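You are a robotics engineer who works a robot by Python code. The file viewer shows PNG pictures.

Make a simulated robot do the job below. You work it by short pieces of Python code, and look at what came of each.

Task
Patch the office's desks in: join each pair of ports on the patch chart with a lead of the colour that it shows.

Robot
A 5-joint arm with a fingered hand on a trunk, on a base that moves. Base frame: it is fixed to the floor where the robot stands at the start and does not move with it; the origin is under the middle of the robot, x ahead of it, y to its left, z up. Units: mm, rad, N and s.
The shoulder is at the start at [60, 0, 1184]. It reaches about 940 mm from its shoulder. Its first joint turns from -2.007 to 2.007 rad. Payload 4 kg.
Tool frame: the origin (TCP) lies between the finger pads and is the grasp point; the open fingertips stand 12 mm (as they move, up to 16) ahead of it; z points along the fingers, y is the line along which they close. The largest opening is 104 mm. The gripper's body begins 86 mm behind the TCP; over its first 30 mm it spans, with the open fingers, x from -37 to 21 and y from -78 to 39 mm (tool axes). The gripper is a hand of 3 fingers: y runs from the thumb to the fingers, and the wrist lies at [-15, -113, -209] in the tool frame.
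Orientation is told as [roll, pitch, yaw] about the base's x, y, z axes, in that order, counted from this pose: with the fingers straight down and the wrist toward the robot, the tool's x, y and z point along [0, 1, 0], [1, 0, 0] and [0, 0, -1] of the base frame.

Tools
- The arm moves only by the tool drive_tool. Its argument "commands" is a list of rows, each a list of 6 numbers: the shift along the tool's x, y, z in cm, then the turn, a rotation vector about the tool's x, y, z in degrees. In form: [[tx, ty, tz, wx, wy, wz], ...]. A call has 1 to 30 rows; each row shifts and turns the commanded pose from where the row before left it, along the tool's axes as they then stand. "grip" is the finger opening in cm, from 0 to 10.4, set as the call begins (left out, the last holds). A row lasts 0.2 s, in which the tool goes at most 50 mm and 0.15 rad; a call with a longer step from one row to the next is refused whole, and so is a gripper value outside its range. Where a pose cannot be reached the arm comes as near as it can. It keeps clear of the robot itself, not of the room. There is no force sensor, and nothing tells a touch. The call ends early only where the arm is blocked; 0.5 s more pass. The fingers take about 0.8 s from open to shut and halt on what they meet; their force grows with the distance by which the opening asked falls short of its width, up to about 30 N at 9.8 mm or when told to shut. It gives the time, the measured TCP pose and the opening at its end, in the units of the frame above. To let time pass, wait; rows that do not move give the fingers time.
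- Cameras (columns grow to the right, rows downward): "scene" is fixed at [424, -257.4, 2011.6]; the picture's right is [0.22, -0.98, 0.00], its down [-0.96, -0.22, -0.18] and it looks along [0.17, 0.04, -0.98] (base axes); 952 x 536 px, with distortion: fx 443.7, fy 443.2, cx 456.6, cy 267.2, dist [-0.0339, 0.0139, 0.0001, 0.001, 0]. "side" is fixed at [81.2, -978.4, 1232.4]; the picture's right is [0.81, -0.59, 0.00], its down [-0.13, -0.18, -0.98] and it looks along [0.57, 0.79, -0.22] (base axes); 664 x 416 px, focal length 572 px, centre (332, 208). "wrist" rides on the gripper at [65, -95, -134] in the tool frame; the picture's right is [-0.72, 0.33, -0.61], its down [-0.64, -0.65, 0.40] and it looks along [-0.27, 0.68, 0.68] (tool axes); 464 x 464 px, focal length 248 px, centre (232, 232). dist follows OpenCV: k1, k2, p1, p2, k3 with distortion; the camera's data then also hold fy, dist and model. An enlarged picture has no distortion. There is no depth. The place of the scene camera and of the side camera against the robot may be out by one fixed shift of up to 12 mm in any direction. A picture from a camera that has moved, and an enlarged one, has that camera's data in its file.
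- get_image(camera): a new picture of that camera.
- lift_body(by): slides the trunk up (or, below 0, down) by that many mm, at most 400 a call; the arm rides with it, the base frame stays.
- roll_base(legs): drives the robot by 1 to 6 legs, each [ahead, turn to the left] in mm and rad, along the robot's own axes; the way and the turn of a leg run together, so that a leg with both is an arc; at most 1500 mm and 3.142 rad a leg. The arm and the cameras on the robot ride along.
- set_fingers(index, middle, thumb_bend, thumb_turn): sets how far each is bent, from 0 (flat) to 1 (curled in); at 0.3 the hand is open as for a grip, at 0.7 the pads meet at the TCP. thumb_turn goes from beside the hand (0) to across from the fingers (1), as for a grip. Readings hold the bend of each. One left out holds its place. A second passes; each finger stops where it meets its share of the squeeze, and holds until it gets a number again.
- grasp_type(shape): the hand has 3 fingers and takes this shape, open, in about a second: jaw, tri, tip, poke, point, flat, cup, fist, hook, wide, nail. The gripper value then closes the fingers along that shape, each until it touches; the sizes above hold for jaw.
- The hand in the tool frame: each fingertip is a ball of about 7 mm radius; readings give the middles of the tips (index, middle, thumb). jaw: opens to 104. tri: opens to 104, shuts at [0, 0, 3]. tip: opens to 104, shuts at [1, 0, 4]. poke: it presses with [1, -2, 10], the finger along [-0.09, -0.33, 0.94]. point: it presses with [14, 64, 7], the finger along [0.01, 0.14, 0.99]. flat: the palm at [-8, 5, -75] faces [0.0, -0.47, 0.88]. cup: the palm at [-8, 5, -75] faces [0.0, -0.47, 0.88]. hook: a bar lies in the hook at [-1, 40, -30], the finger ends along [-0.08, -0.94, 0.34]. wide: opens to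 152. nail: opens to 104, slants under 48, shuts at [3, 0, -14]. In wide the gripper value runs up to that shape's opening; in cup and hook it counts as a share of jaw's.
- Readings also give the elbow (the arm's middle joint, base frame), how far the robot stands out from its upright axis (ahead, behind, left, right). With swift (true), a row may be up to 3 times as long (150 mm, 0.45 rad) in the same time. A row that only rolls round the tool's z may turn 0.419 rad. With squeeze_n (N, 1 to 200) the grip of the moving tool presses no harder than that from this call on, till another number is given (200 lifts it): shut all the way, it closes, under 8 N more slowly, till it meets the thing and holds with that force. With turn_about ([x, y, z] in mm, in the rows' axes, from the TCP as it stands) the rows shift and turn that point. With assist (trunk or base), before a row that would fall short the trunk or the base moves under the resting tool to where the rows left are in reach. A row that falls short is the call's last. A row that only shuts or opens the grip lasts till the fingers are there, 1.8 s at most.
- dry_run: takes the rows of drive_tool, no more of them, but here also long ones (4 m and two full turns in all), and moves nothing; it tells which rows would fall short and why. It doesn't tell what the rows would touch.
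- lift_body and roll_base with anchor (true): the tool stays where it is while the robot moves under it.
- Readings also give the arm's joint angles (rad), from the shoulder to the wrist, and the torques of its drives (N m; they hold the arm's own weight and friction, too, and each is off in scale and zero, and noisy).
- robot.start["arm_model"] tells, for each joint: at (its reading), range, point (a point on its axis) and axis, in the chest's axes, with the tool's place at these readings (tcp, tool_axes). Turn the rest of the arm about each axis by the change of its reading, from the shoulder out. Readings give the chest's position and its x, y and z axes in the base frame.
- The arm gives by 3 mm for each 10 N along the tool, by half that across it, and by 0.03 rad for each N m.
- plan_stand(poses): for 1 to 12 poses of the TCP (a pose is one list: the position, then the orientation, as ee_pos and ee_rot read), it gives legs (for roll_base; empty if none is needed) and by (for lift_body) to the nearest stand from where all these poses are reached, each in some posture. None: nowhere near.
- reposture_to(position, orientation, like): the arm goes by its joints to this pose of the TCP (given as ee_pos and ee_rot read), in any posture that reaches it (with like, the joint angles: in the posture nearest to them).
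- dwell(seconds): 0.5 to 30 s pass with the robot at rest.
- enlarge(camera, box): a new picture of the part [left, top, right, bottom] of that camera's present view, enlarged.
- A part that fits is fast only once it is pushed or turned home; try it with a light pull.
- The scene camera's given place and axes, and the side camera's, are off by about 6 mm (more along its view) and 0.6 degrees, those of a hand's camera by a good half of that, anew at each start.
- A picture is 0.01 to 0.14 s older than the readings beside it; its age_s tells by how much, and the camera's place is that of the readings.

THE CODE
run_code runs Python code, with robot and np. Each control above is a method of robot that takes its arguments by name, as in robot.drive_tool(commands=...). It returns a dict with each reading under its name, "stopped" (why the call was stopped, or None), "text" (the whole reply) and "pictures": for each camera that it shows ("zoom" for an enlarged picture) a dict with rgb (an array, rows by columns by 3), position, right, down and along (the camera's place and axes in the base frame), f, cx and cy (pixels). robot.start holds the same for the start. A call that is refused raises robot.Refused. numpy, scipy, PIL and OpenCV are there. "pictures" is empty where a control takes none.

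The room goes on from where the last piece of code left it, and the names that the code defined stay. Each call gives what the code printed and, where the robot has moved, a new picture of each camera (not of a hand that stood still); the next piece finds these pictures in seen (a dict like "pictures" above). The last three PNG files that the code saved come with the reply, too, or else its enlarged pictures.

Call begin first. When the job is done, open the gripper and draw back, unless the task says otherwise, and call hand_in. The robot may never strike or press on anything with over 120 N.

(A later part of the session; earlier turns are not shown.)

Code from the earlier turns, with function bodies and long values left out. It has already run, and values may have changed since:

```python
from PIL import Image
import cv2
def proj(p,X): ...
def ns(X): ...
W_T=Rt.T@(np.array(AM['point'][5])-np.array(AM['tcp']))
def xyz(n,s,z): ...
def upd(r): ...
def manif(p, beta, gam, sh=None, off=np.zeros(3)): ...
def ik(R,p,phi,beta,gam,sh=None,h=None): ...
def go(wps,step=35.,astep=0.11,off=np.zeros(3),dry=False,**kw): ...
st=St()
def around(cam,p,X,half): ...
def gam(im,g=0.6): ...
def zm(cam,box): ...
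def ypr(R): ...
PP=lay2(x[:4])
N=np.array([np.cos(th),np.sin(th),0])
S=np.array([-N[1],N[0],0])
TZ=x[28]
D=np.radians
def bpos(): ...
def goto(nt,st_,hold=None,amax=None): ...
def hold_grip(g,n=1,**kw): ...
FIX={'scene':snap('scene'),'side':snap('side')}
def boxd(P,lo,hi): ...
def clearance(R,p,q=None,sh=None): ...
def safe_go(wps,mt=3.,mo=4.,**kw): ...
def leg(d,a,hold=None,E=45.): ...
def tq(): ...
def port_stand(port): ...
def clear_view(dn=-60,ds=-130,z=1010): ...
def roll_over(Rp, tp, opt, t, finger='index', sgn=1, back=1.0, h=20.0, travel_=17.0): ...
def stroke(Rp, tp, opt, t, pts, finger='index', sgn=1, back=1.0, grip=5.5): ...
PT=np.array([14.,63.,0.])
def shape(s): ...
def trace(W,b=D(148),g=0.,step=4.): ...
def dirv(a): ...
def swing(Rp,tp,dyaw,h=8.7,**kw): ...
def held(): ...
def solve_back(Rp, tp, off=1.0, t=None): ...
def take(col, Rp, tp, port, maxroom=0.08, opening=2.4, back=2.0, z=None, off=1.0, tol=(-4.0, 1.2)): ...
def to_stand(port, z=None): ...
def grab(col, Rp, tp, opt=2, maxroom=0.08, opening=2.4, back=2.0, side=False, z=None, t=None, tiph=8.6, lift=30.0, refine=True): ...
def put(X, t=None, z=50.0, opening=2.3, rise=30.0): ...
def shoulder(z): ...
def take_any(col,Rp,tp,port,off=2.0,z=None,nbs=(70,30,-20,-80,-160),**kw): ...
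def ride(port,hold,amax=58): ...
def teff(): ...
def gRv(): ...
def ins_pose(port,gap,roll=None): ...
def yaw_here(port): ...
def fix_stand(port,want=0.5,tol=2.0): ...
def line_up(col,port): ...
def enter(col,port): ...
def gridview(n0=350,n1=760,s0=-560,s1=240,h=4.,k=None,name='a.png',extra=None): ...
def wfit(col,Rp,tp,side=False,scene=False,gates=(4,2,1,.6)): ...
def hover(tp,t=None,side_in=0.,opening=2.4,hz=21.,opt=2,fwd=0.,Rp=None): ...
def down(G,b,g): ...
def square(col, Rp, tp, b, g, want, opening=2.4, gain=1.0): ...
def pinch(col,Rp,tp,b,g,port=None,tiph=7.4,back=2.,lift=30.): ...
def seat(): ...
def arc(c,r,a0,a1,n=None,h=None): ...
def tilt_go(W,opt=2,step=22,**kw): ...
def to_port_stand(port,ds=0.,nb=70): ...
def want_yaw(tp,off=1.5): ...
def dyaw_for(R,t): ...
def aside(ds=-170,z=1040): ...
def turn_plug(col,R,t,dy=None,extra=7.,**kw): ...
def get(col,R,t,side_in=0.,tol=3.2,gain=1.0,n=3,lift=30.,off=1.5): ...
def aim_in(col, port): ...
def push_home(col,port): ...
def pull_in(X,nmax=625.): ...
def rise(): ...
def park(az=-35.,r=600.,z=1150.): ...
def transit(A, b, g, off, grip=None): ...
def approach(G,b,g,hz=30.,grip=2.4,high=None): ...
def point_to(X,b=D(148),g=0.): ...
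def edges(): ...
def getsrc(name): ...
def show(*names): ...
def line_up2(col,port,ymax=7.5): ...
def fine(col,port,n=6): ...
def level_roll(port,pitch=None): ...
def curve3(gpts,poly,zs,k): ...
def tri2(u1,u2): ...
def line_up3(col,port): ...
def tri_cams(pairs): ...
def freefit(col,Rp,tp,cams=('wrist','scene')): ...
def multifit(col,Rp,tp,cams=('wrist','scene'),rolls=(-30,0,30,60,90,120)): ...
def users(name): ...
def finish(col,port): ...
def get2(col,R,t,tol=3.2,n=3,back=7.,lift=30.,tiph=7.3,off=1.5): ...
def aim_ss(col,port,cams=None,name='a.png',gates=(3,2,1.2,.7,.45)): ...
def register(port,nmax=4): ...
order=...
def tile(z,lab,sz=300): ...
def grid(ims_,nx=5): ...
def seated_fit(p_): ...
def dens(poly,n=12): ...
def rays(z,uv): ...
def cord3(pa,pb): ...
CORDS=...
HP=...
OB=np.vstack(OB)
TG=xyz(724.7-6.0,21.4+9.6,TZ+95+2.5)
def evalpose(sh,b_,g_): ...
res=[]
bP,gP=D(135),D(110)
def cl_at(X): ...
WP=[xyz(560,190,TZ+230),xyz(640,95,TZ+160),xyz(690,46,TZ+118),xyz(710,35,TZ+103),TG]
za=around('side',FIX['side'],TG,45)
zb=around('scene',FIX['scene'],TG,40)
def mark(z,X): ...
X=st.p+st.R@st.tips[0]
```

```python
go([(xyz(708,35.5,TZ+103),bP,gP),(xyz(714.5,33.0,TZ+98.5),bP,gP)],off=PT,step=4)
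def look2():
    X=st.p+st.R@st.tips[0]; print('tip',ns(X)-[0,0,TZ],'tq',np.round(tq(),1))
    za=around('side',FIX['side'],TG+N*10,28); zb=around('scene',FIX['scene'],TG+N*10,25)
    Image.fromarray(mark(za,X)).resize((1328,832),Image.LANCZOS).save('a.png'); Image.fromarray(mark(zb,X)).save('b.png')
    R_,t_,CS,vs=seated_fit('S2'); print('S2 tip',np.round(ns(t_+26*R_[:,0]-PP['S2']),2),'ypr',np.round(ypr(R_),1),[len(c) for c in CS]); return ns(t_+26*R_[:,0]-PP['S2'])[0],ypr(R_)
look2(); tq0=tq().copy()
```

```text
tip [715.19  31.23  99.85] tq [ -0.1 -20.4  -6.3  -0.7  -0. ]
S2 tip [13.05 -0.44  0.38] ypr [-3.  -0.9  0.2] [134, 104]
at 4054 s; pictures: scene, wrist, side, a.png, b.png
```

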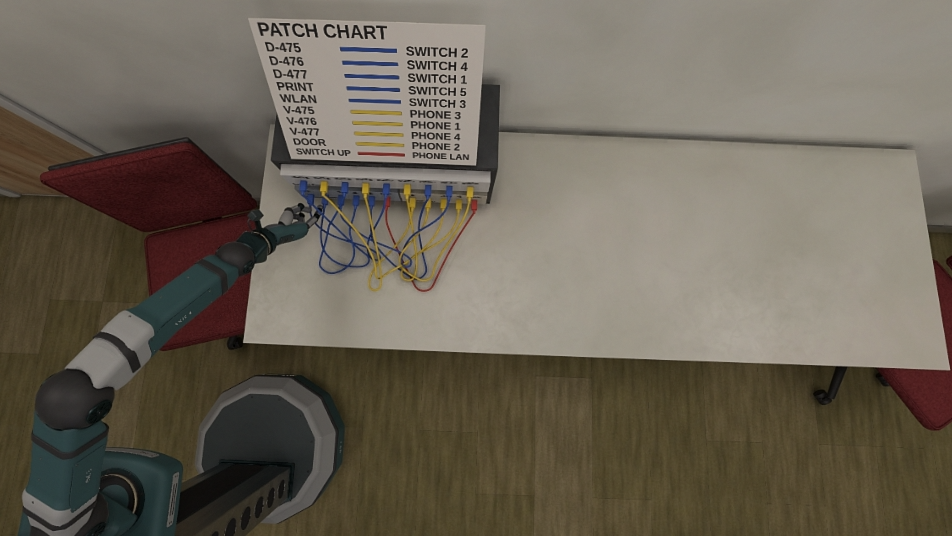

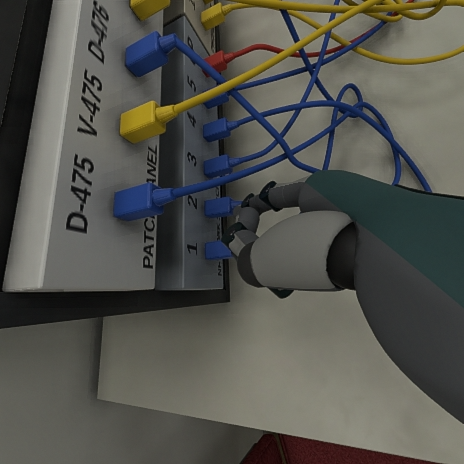

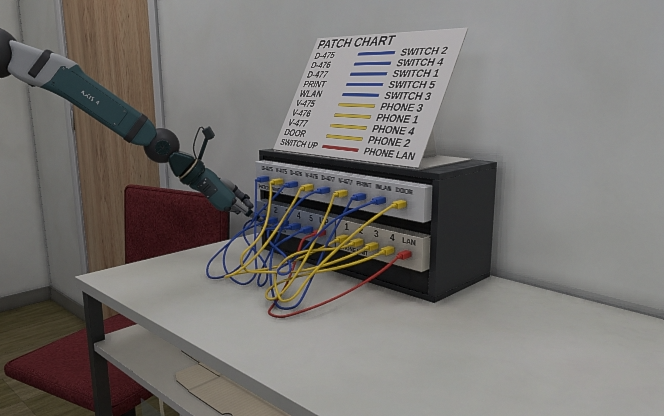

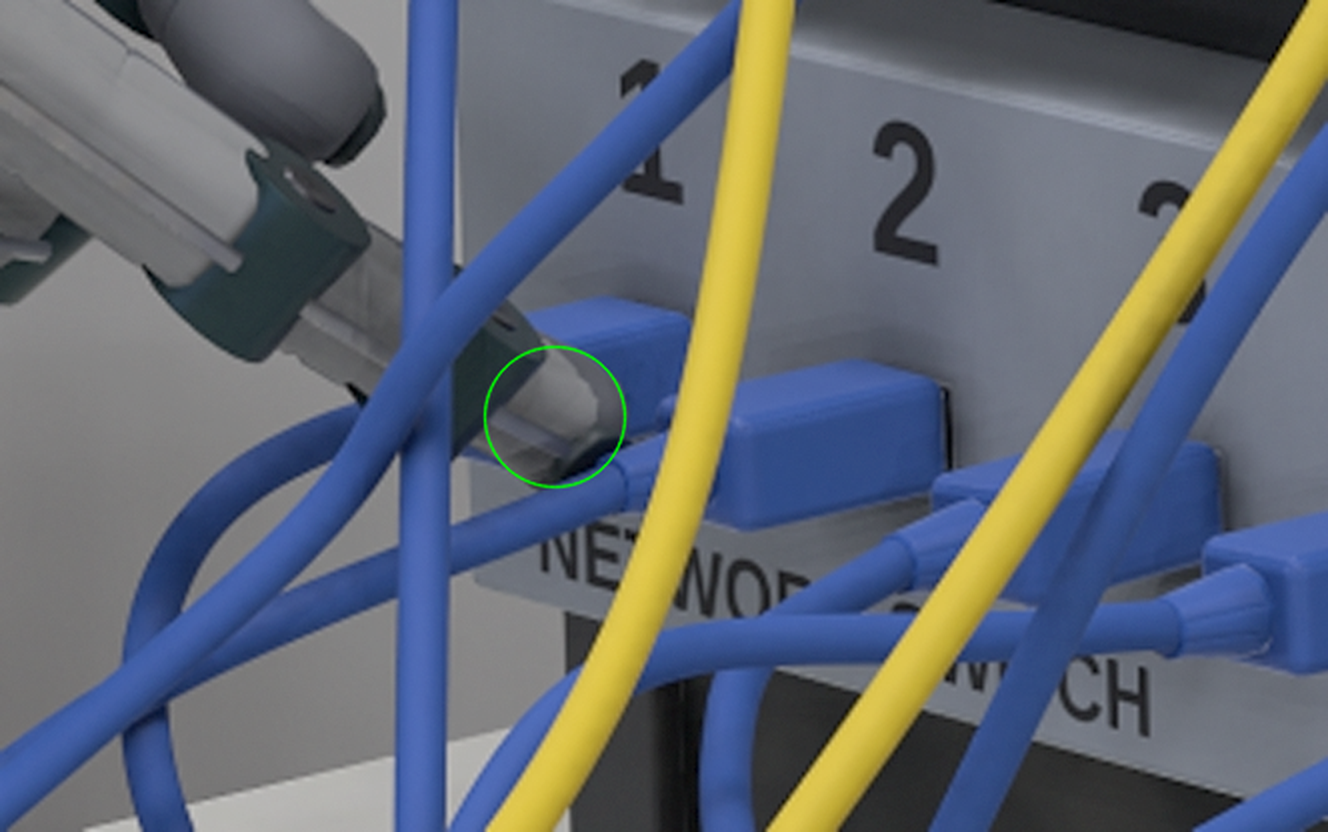

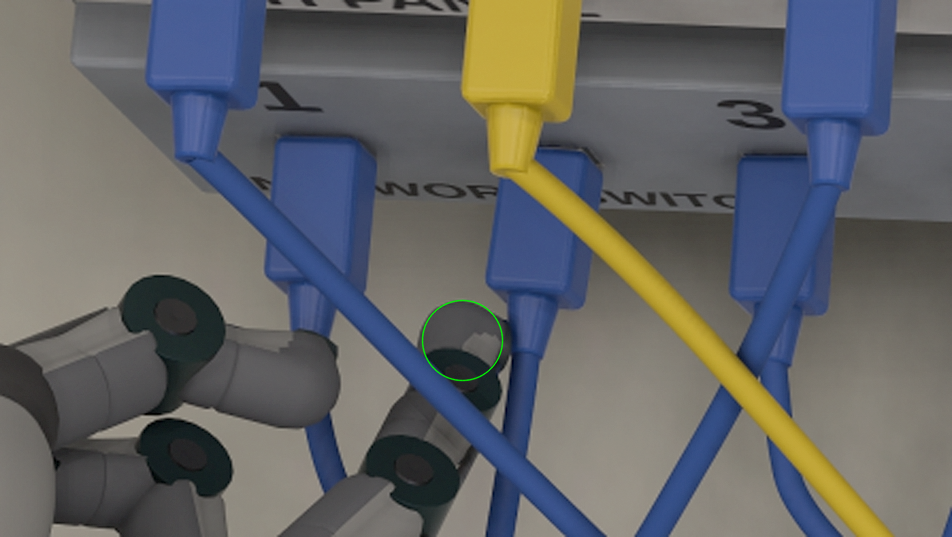

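```python
def pn(dn,ds,dz,step=1.5):
    go([(st.p+st.R@PT+xyz(dn,ds,dz),None,None)],off=PT,step=step)
pn(1.5,0.3,-2.5)
for i in range(7):
    pn(1.6,-0.3,0)
    X=st.p+st.R@st.tips[0]; R_,t_,CS,vs=seated_fit('S2'); dq=tq()-tq0; dep=ns(t_+26*R_[:,0]-PP['S2'])[0]
    print('finger',np.round(ns(X)-[0,0,TZ],1),'dq',np.round(dq,1),'S2 %.2f'%dep,np.round(ypr(R_),1))
    if dep>13.42 or abs(dq[0])>6.5 or abs(dq[1])>7: break
look2()
```

```text
finger [716.8  32.2 100.6] dq [-0.1  0.4 -0.1  0.   0. ] S2 13.00 [-2.3 -0.8  0.6]
finger [717.   31.1  96.6] dq [ 0.5  0.4 -0.4 -0.1 -0. ] S2 13.08 [-0.3 -1.2  0.6]
finger [718.5  27.7  96.1] dq [ 0.3  0.2 -0.7 -0.5 -0. ] S2 13.22 [ 1.7 -2.   0.7]
finger [718.6  27.8  95.5] dq [ 0.  -0.3 -1.5 -0.7 -0. ] S2 13.23 [ 2.1 -2.3  0.9]
finger [718.8  28.2  96.7] dq [ 0.4 -0.8 -2.6 -1.2 -0.1] S2 13.20 [ 2.9 -2.4  1.2]
finger [717.6  26.4  96.9] dq [ 0.5 -1.2 -3.3 -1.6 -0.1] S2 13.15 [ 4.  -2.4  1. ]
finger [717.8  26.4  96.4] dq [ 1.  -0.7 -3.4 -1.8 -0.1] S2 13.07 [ 5.1 -2.6  0.6]
tip [717.76  26.4   96.42] tq [  0.9 -21.2  -9.7  -2.5  -0.2]
S2 tip [13.17  0.13  0.5 ] ypr [ 4.8 -2.7  1. ] [119, 109]
at 4059 s; pictures: scene, wrist, side, a.png, b.png
```

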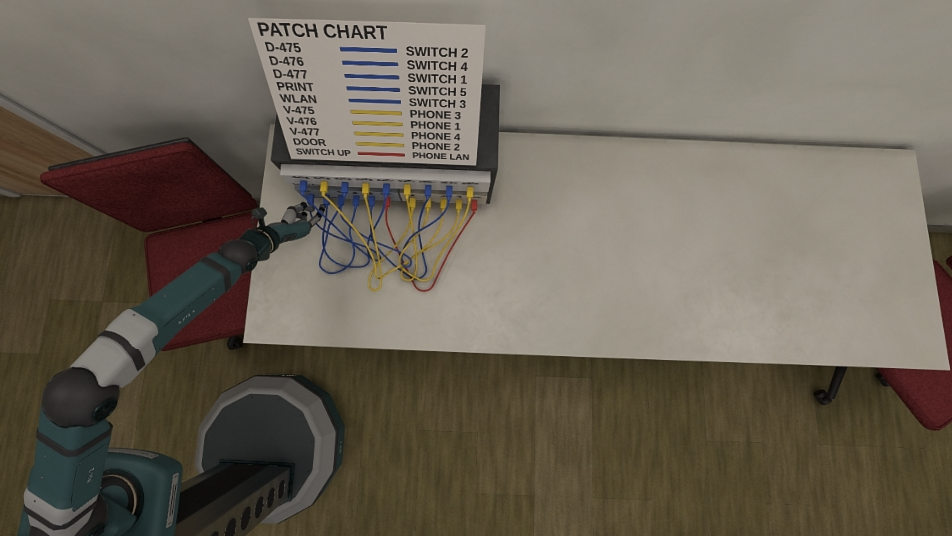

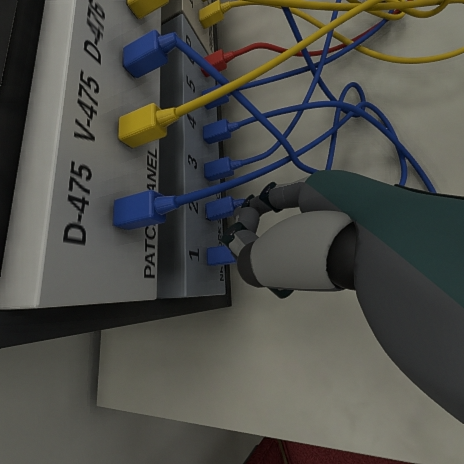

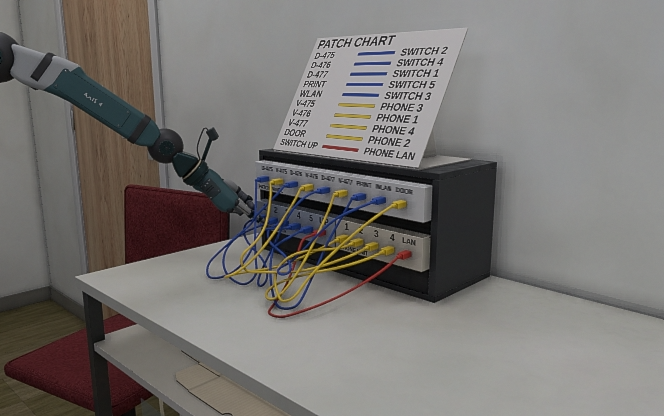

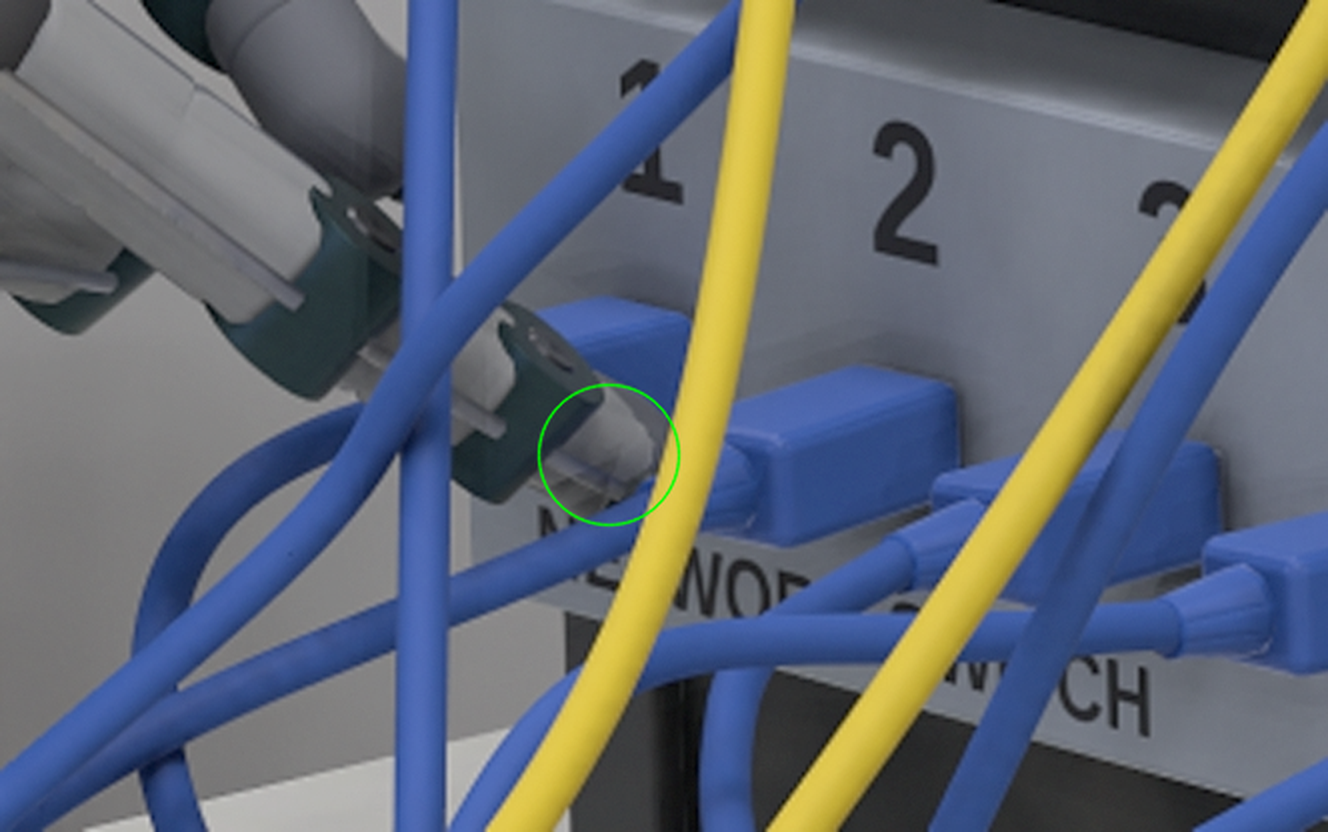

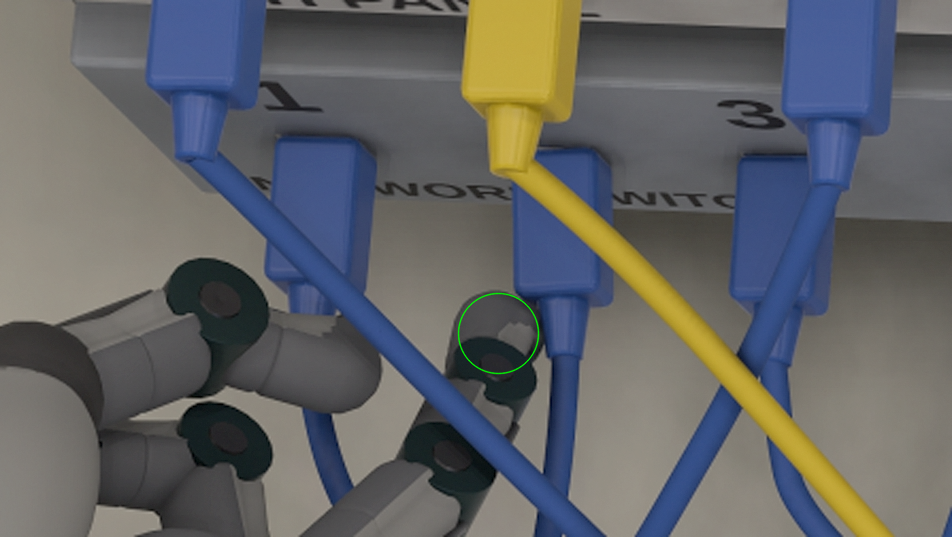

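```python
for i in range(8):
    a_=ypr(R_)
    if a_[0]<0.8 and i: break
    pn(0.5,1.3 if a_[0]>2 else 0.8,0.6 if a_[1]<-1 else 0.0)
    X=st.p+st.R@st.tips[0]; R_,t_,CS,vs=seated_fit('S2'); dq=tq()-tq0; dep=ns(t_+26*R_[:,0]-PP['S2'])[0]
    print('finger',np.round(ns(X)-[0,0,TZ],1),'dq',np.round(dq,1),'S2 %.2f'%dep,np.round(ypr(R_),1))
    if abs(dq[0])>6.5 or abs(dq[1])>7: break
look2()
```

```text
finger [717.   26.1  96.7] dq [ 1.  -1.6 -3.8 -2.1 -0.1] S2 13.01 [ 6.1 -2.3  0.7]
finger [717.4  27.3  97.1] dq [-0.2 -1.  -4.2 -2.  -0.2] S2 12.98 [ 6.2 -2.1  0.5]
finger [718.3  26.1  95.8] dq [-0.6 -2.5 -3.9 -2.1 -0.2] S2 13.01 [ 5.7 -1.9  0.8]
finger [717.6  27.7  96.7] dq [-1.8 -2.6 -3.9 -2.2 -0.3] S2 13.05 [ 5.3 -1.3  0.9]
finger [717.5  27.5  97.7] dq [-2.6 -2.8 -4.4 -2.3 -0.3] S2 13.07 [ 5.  -0.8  0.8]
finger [718.2  28.9  96.3] dq [-2.8 -3.2 -4.7 -2.4 -0.3] S2 13.36 [ 2.8 -0.5  1.2]
finger [718.5  30.   96.4] dq [-3.8 -3.2 -4.9 -2.6 -0.3] S2 13.49 [ 1.4 -0.2  1.6]
finger [718.4  31.3  97.8] dq [-4.3 -3.5 -4.9 -2.6 -0.3] S2 13.62 [ 0.  -0.1  1.9]
tip [718.42  31.26  97.75] tq [ -4.4 -23.9 -11.2  -3.3  -0.4]
S2 tip [13.62 -0.31  0.28] ypr [0.1 0.  2.2] [133, 111]
at 4065 s; pictures: scene, wrist, side, a.png, b.png
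```

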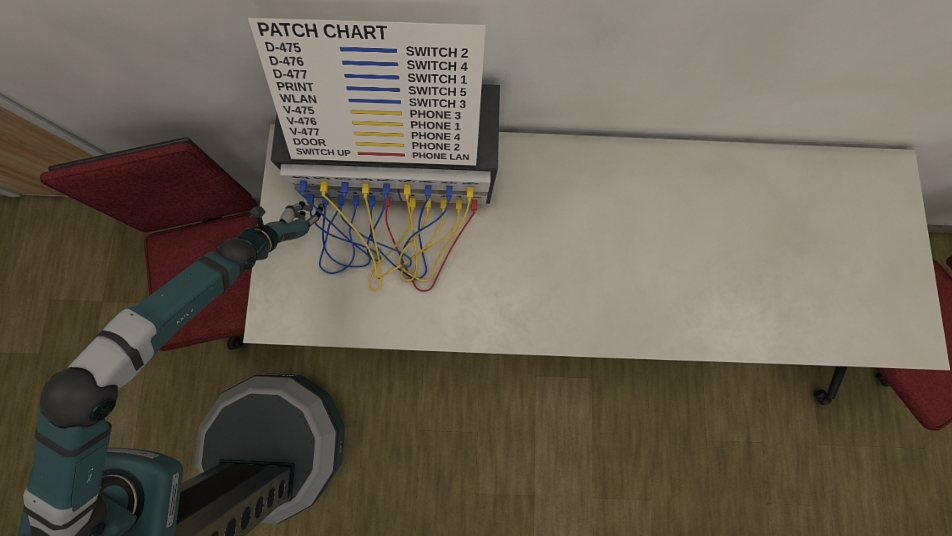

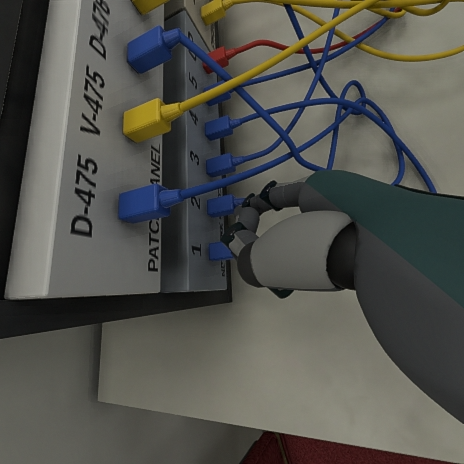

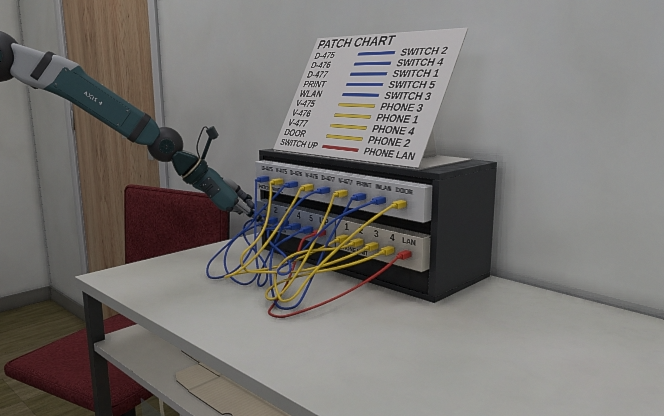

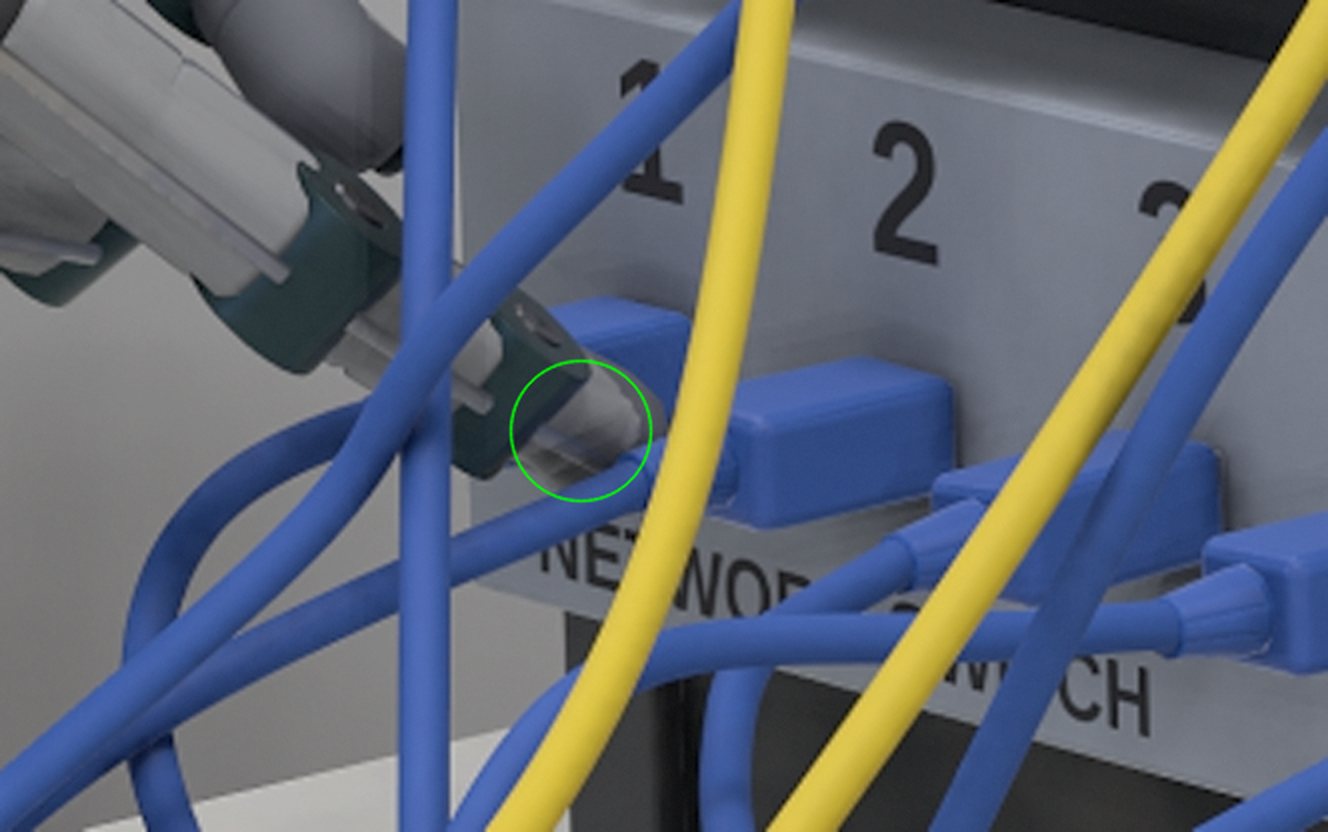

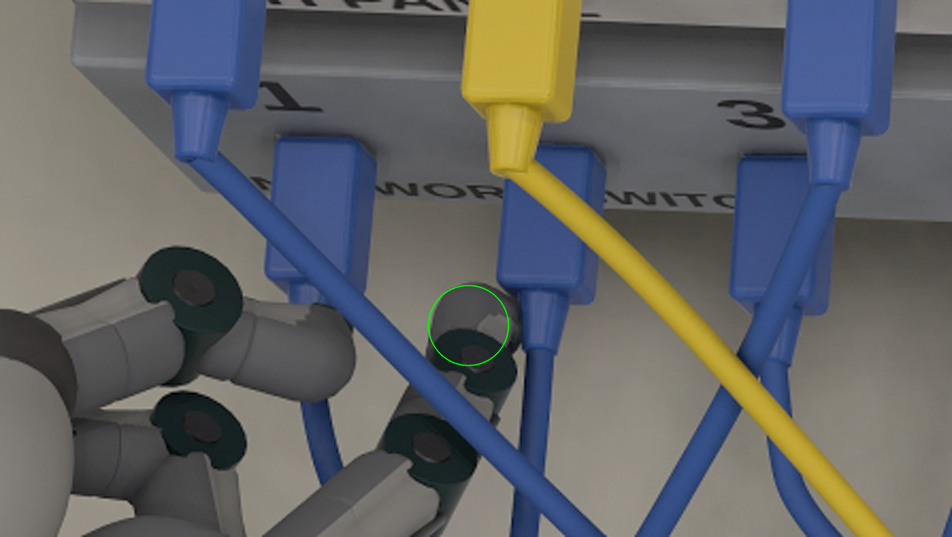

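```python
for i in range(6):
    pn(-2.4,-1.15,-0.3)
    X=st.p+st.R@st.tips[0]; R_,t_,CS,vs=seated_fit('S2'); dq=tq()-tq0; dep=ns(t_+26*R_[:,0]-PP['S2'])[0]
    print('finger',np.round(ns(X)-[0,0,TZ],1),'dq',np.round(dq,1),'S2 %.2f'%dep,np.round(ypr(R_),1))
    if abs(dq[2])<0.6 or ns(X)[0]<717: break
pn(-5,3,2,step=2)
look2()
```

```text
finger [717.4  30.2  97. ] dq [-3.3 -2.7 -4.9 -2.4 -0.3] S2 13.66 [-0.4  0.1  2.5]
finger [718.   31.8  98.7] dq [-3.4 -2.5 -3.9 -2.  -0.3] S2 13.66 [-0.3  0.1  2.2]
finger [717.4  30.4  98. ] dq [-2.7 -3.2 -3.1 -1.6 -0.3] S2 13.65 [-0.6  0.1  2.3]
finger [718.3  32.1  97.5] dq [-2.6 -1.9 -1.6 -1.  -0.2] S2 13.66 [-0.7  0.1  2.5]
finger [721.6  37.   98.4] dq [-0.6 -0.3  0.4 -0.1  0. ] S2 13.66 [-0.5 -0.3  2.2]
tip [715.21  39.41  99.59] tq [ -0.2 -20.6  -6.2  -0.7  -0. ]
S2 tip [13.64 -0.33  0.24] ypr [-0.4 -0.1  2.5] [133, 118]
at 4070 s; pictures: scene, wrist, side, a.png, b.png
```

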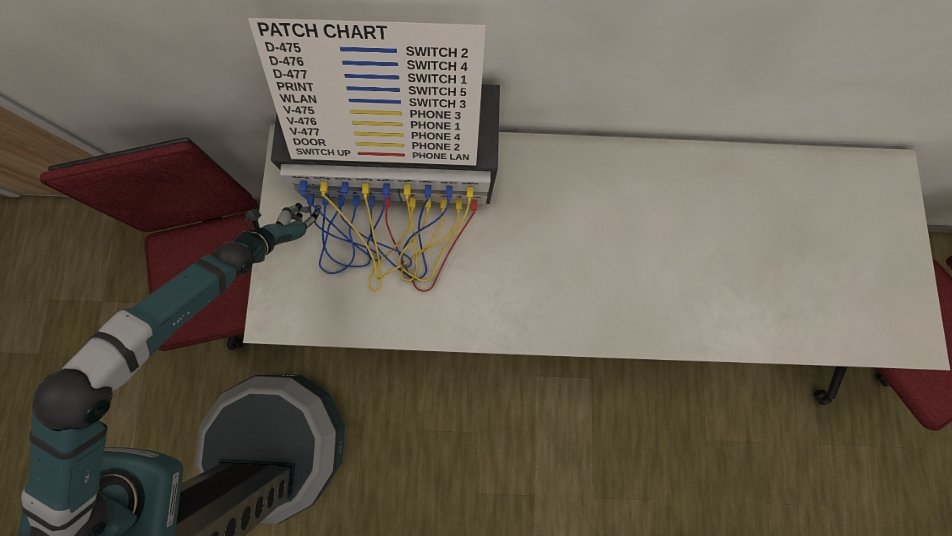

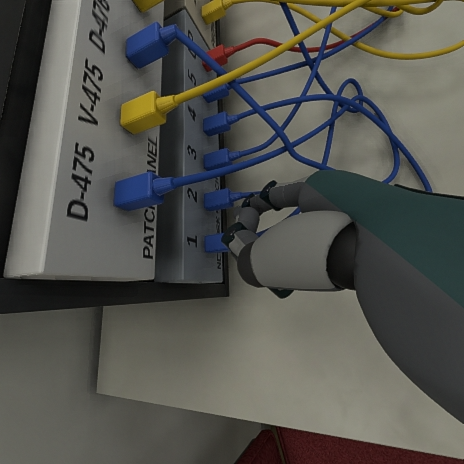

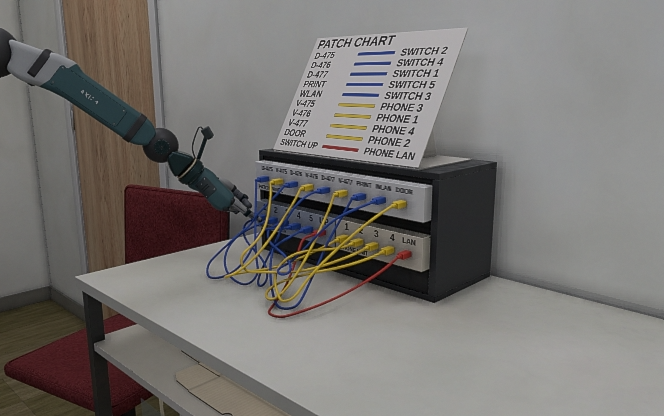

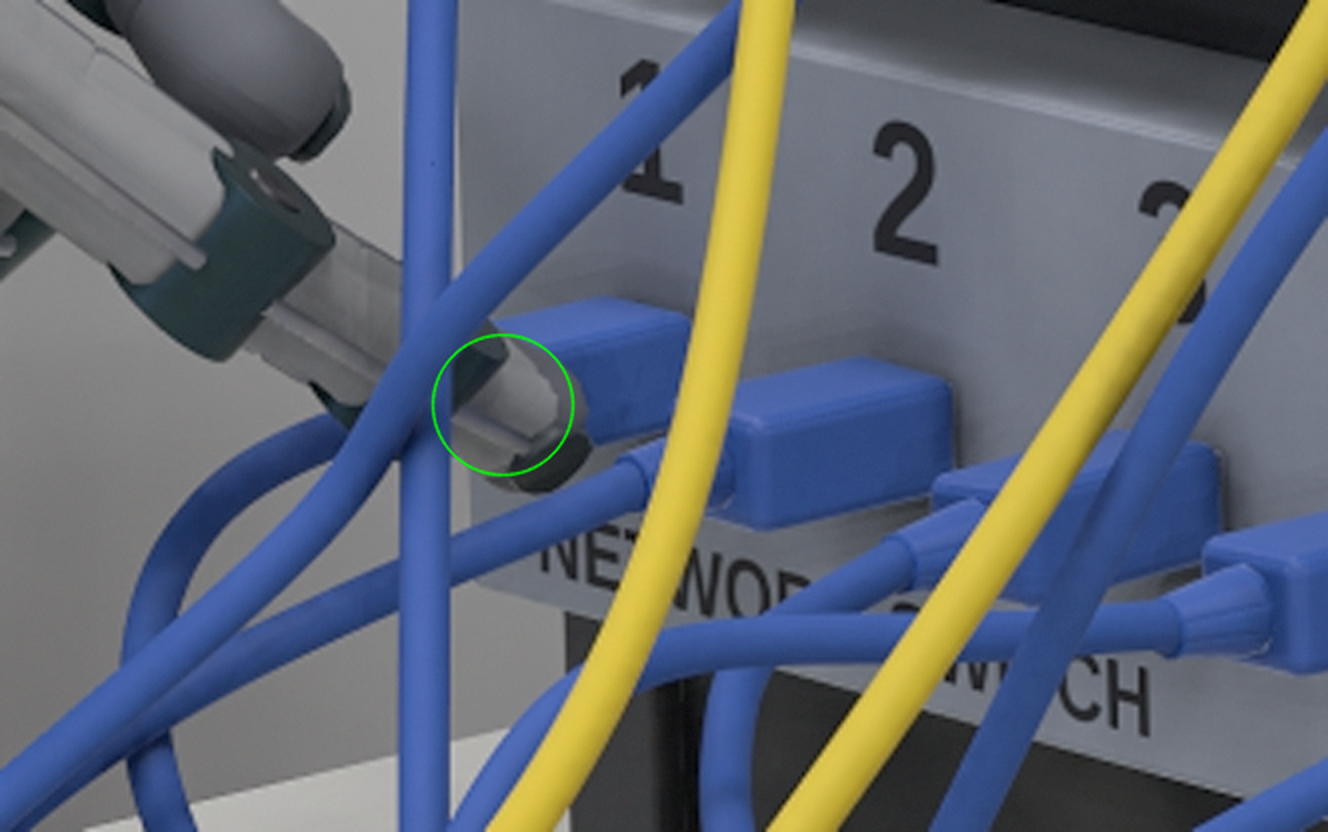

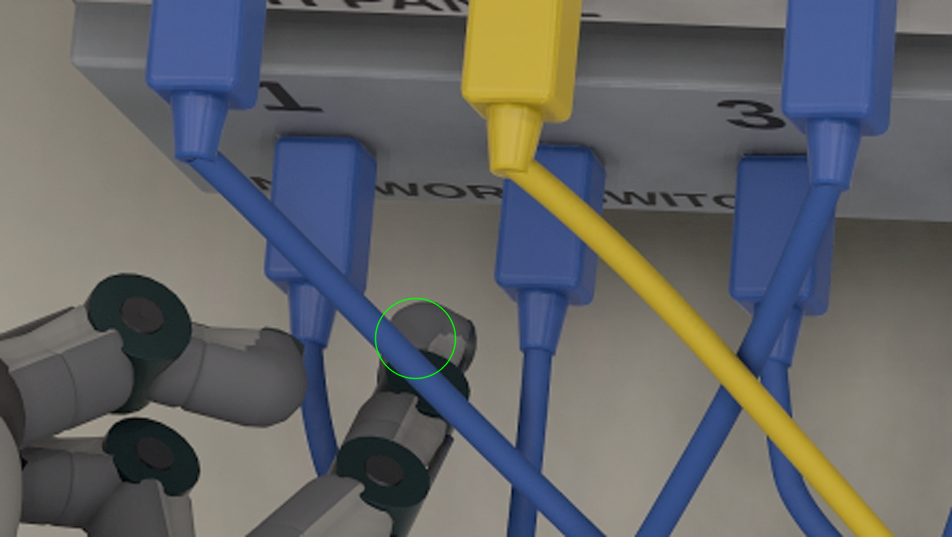

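```python
go([(xyz(706,40,TZ+107),bP,gP),(WP[2],bP,gP)],off=PT,step=5)
safe_go([(WP[1],bP,gP),(WP[0],bP,gP),(xyz(540,230,TZ+280),bP,gP),(xyz(520,300,TZ+310),D(125),D(20))],off=PT,step=20)
upd(robot.grasp_type(shape='jaw')); hold_grip(10.0,2,squeeze_n=200)
leg(-120,0.0,None); print(np.round(bpos(),2), ns(st.p), st.r['opening'])
upd(robot.dwell(seconds=20))
for p_ in order:
    R_,t_,CS,vs=seated_fit(p_); print('%-6s depth %.2f'%(p_,ns(t_+26*R_[:,0]-PP[p_])[0]),np.round(ypr(R_),1))
o=gridview(480,760,-400,120,name='a.png')
z=zm('side',(190,20,500,330)); Image.fromarray(gam(z['rgb'],0.75)).resize((1328,832),Image.LANCZOS).save('b.png')
z=zm('scene',(240,10,500,215)); Image.fromarray(z['rgb']).save('c.png')
```

```text
[-172.13  398.53    0.  ] [ 341.4   316.37 1107.1 ] 96.7
D475   depth 13.45 [ 0.5 -0.4 -0.6]
V475   depth 13.54 [-0.1 -0.5 -3. ]
D476   depth 13.23 [ 1.1 -0.8 -3.4]
V476   depth 13.28 [ 1.4 -1.8 -3.2]
D477   depth 13.35 [-1.1 -0.8 -2.1]
V477   depth 13.44 [ 0.7  0.  -3.3]
PRINT  depth 13.42 [-0.1  0.2  1.5]
WLAN   depth 13.55 [-0.4 -0.3  0.1]
DOOR   depth 13.26 [-2.2 -0.7  1.7]
S1     depth 13.63 [ 0.3 -1.1  0.5]
S2     depth 13.64 [-0.5 -0.2  2.1]
S3     depth 13.46 [ 0.8 -0.5 -3.4]
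S4     depth 13.43 [-1.5 -0.4 -0.7]
S5     depth 13.49 [ 0.1 -1.  -0. ]
UP     depth 13.45 [-0.   0.   0.3]
P1     depth 13.44 [-0.2 -0.5 -1.2]
P2     depth 13.50 [-0.3 -0.2 -0.6]
P3     depth 13.57 [-0.3 -0.4 -1.7]
P4     depth 13.43 [-0.5 -0.5 -1.9]
LAN    depth 13.57 [ 0.1 -0.2 -0.2]
at 4103 s; pictures: scene, wrist, side, a.png, b.png, c.png
```

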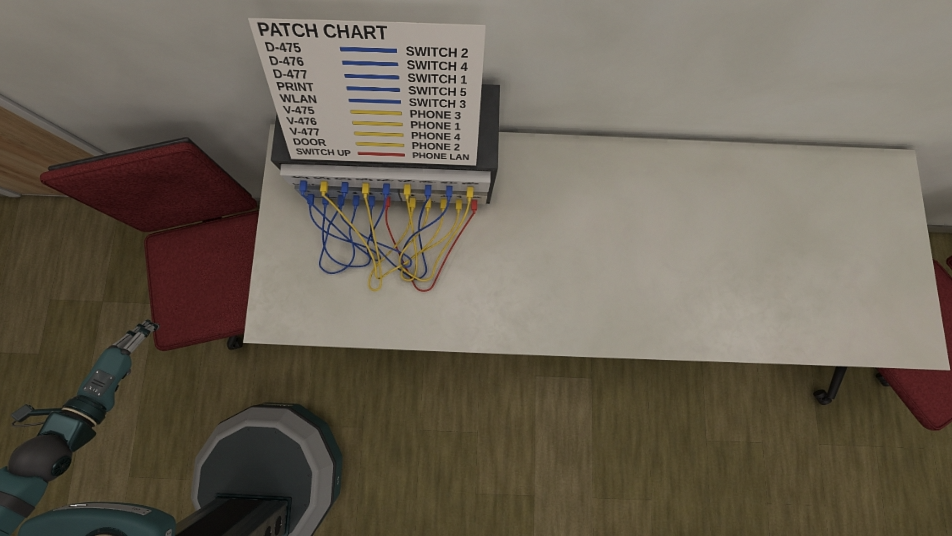

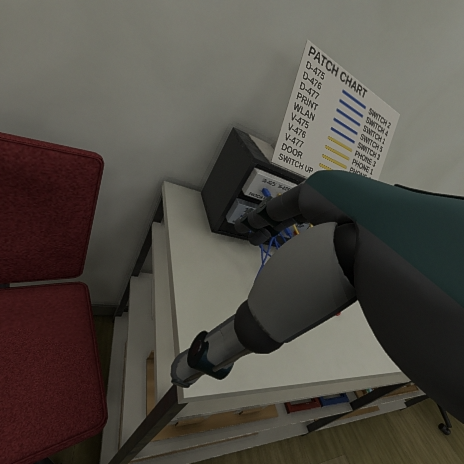

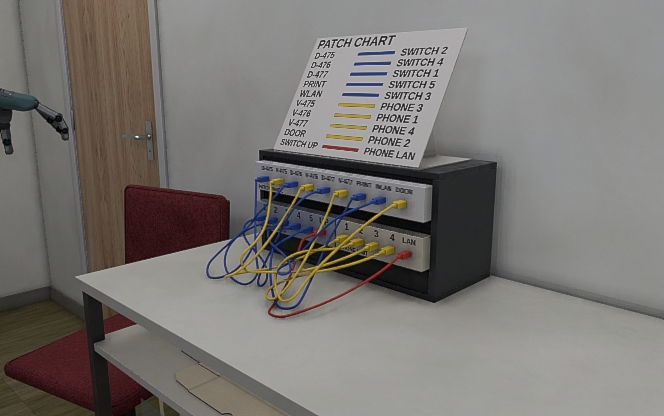

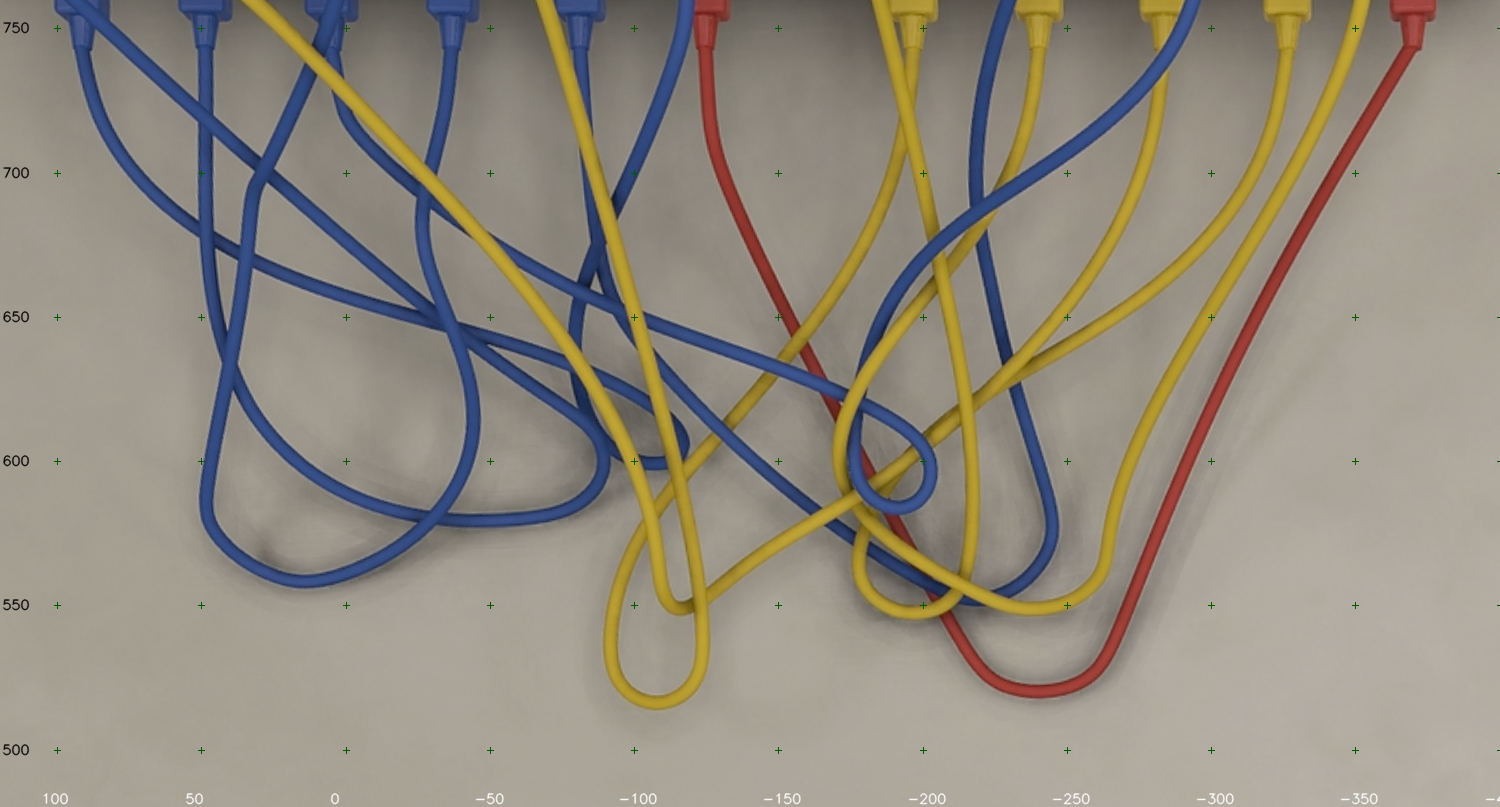

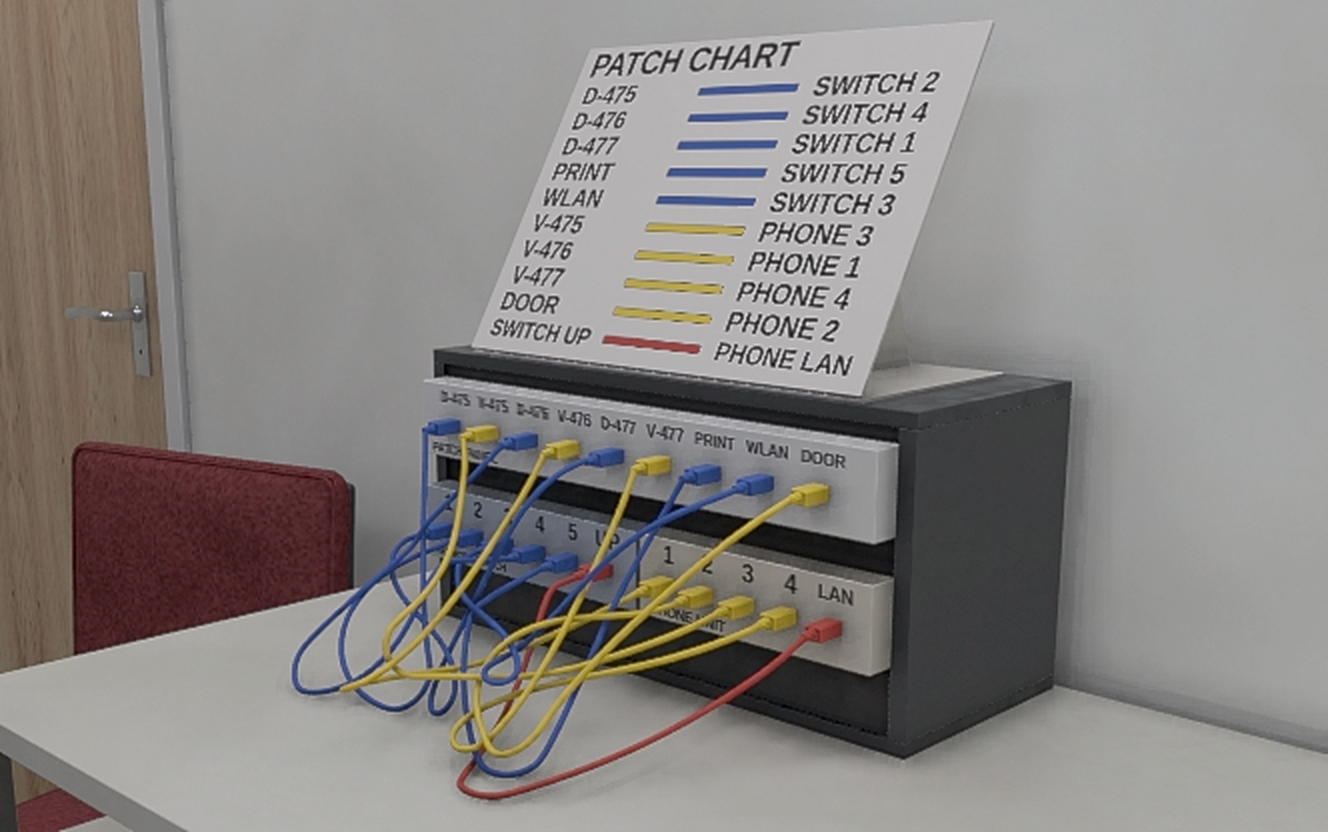

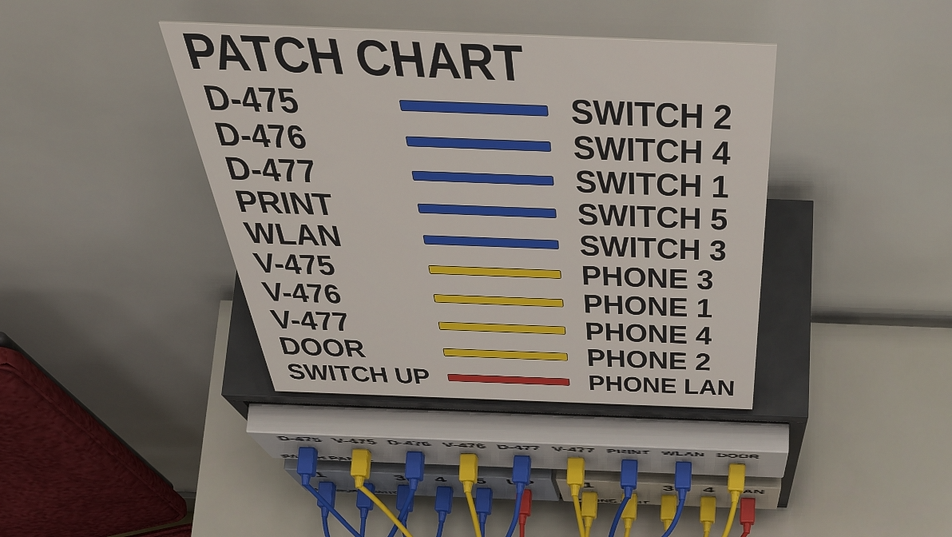

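Request:
hand_in()

```text
Handed in.
```

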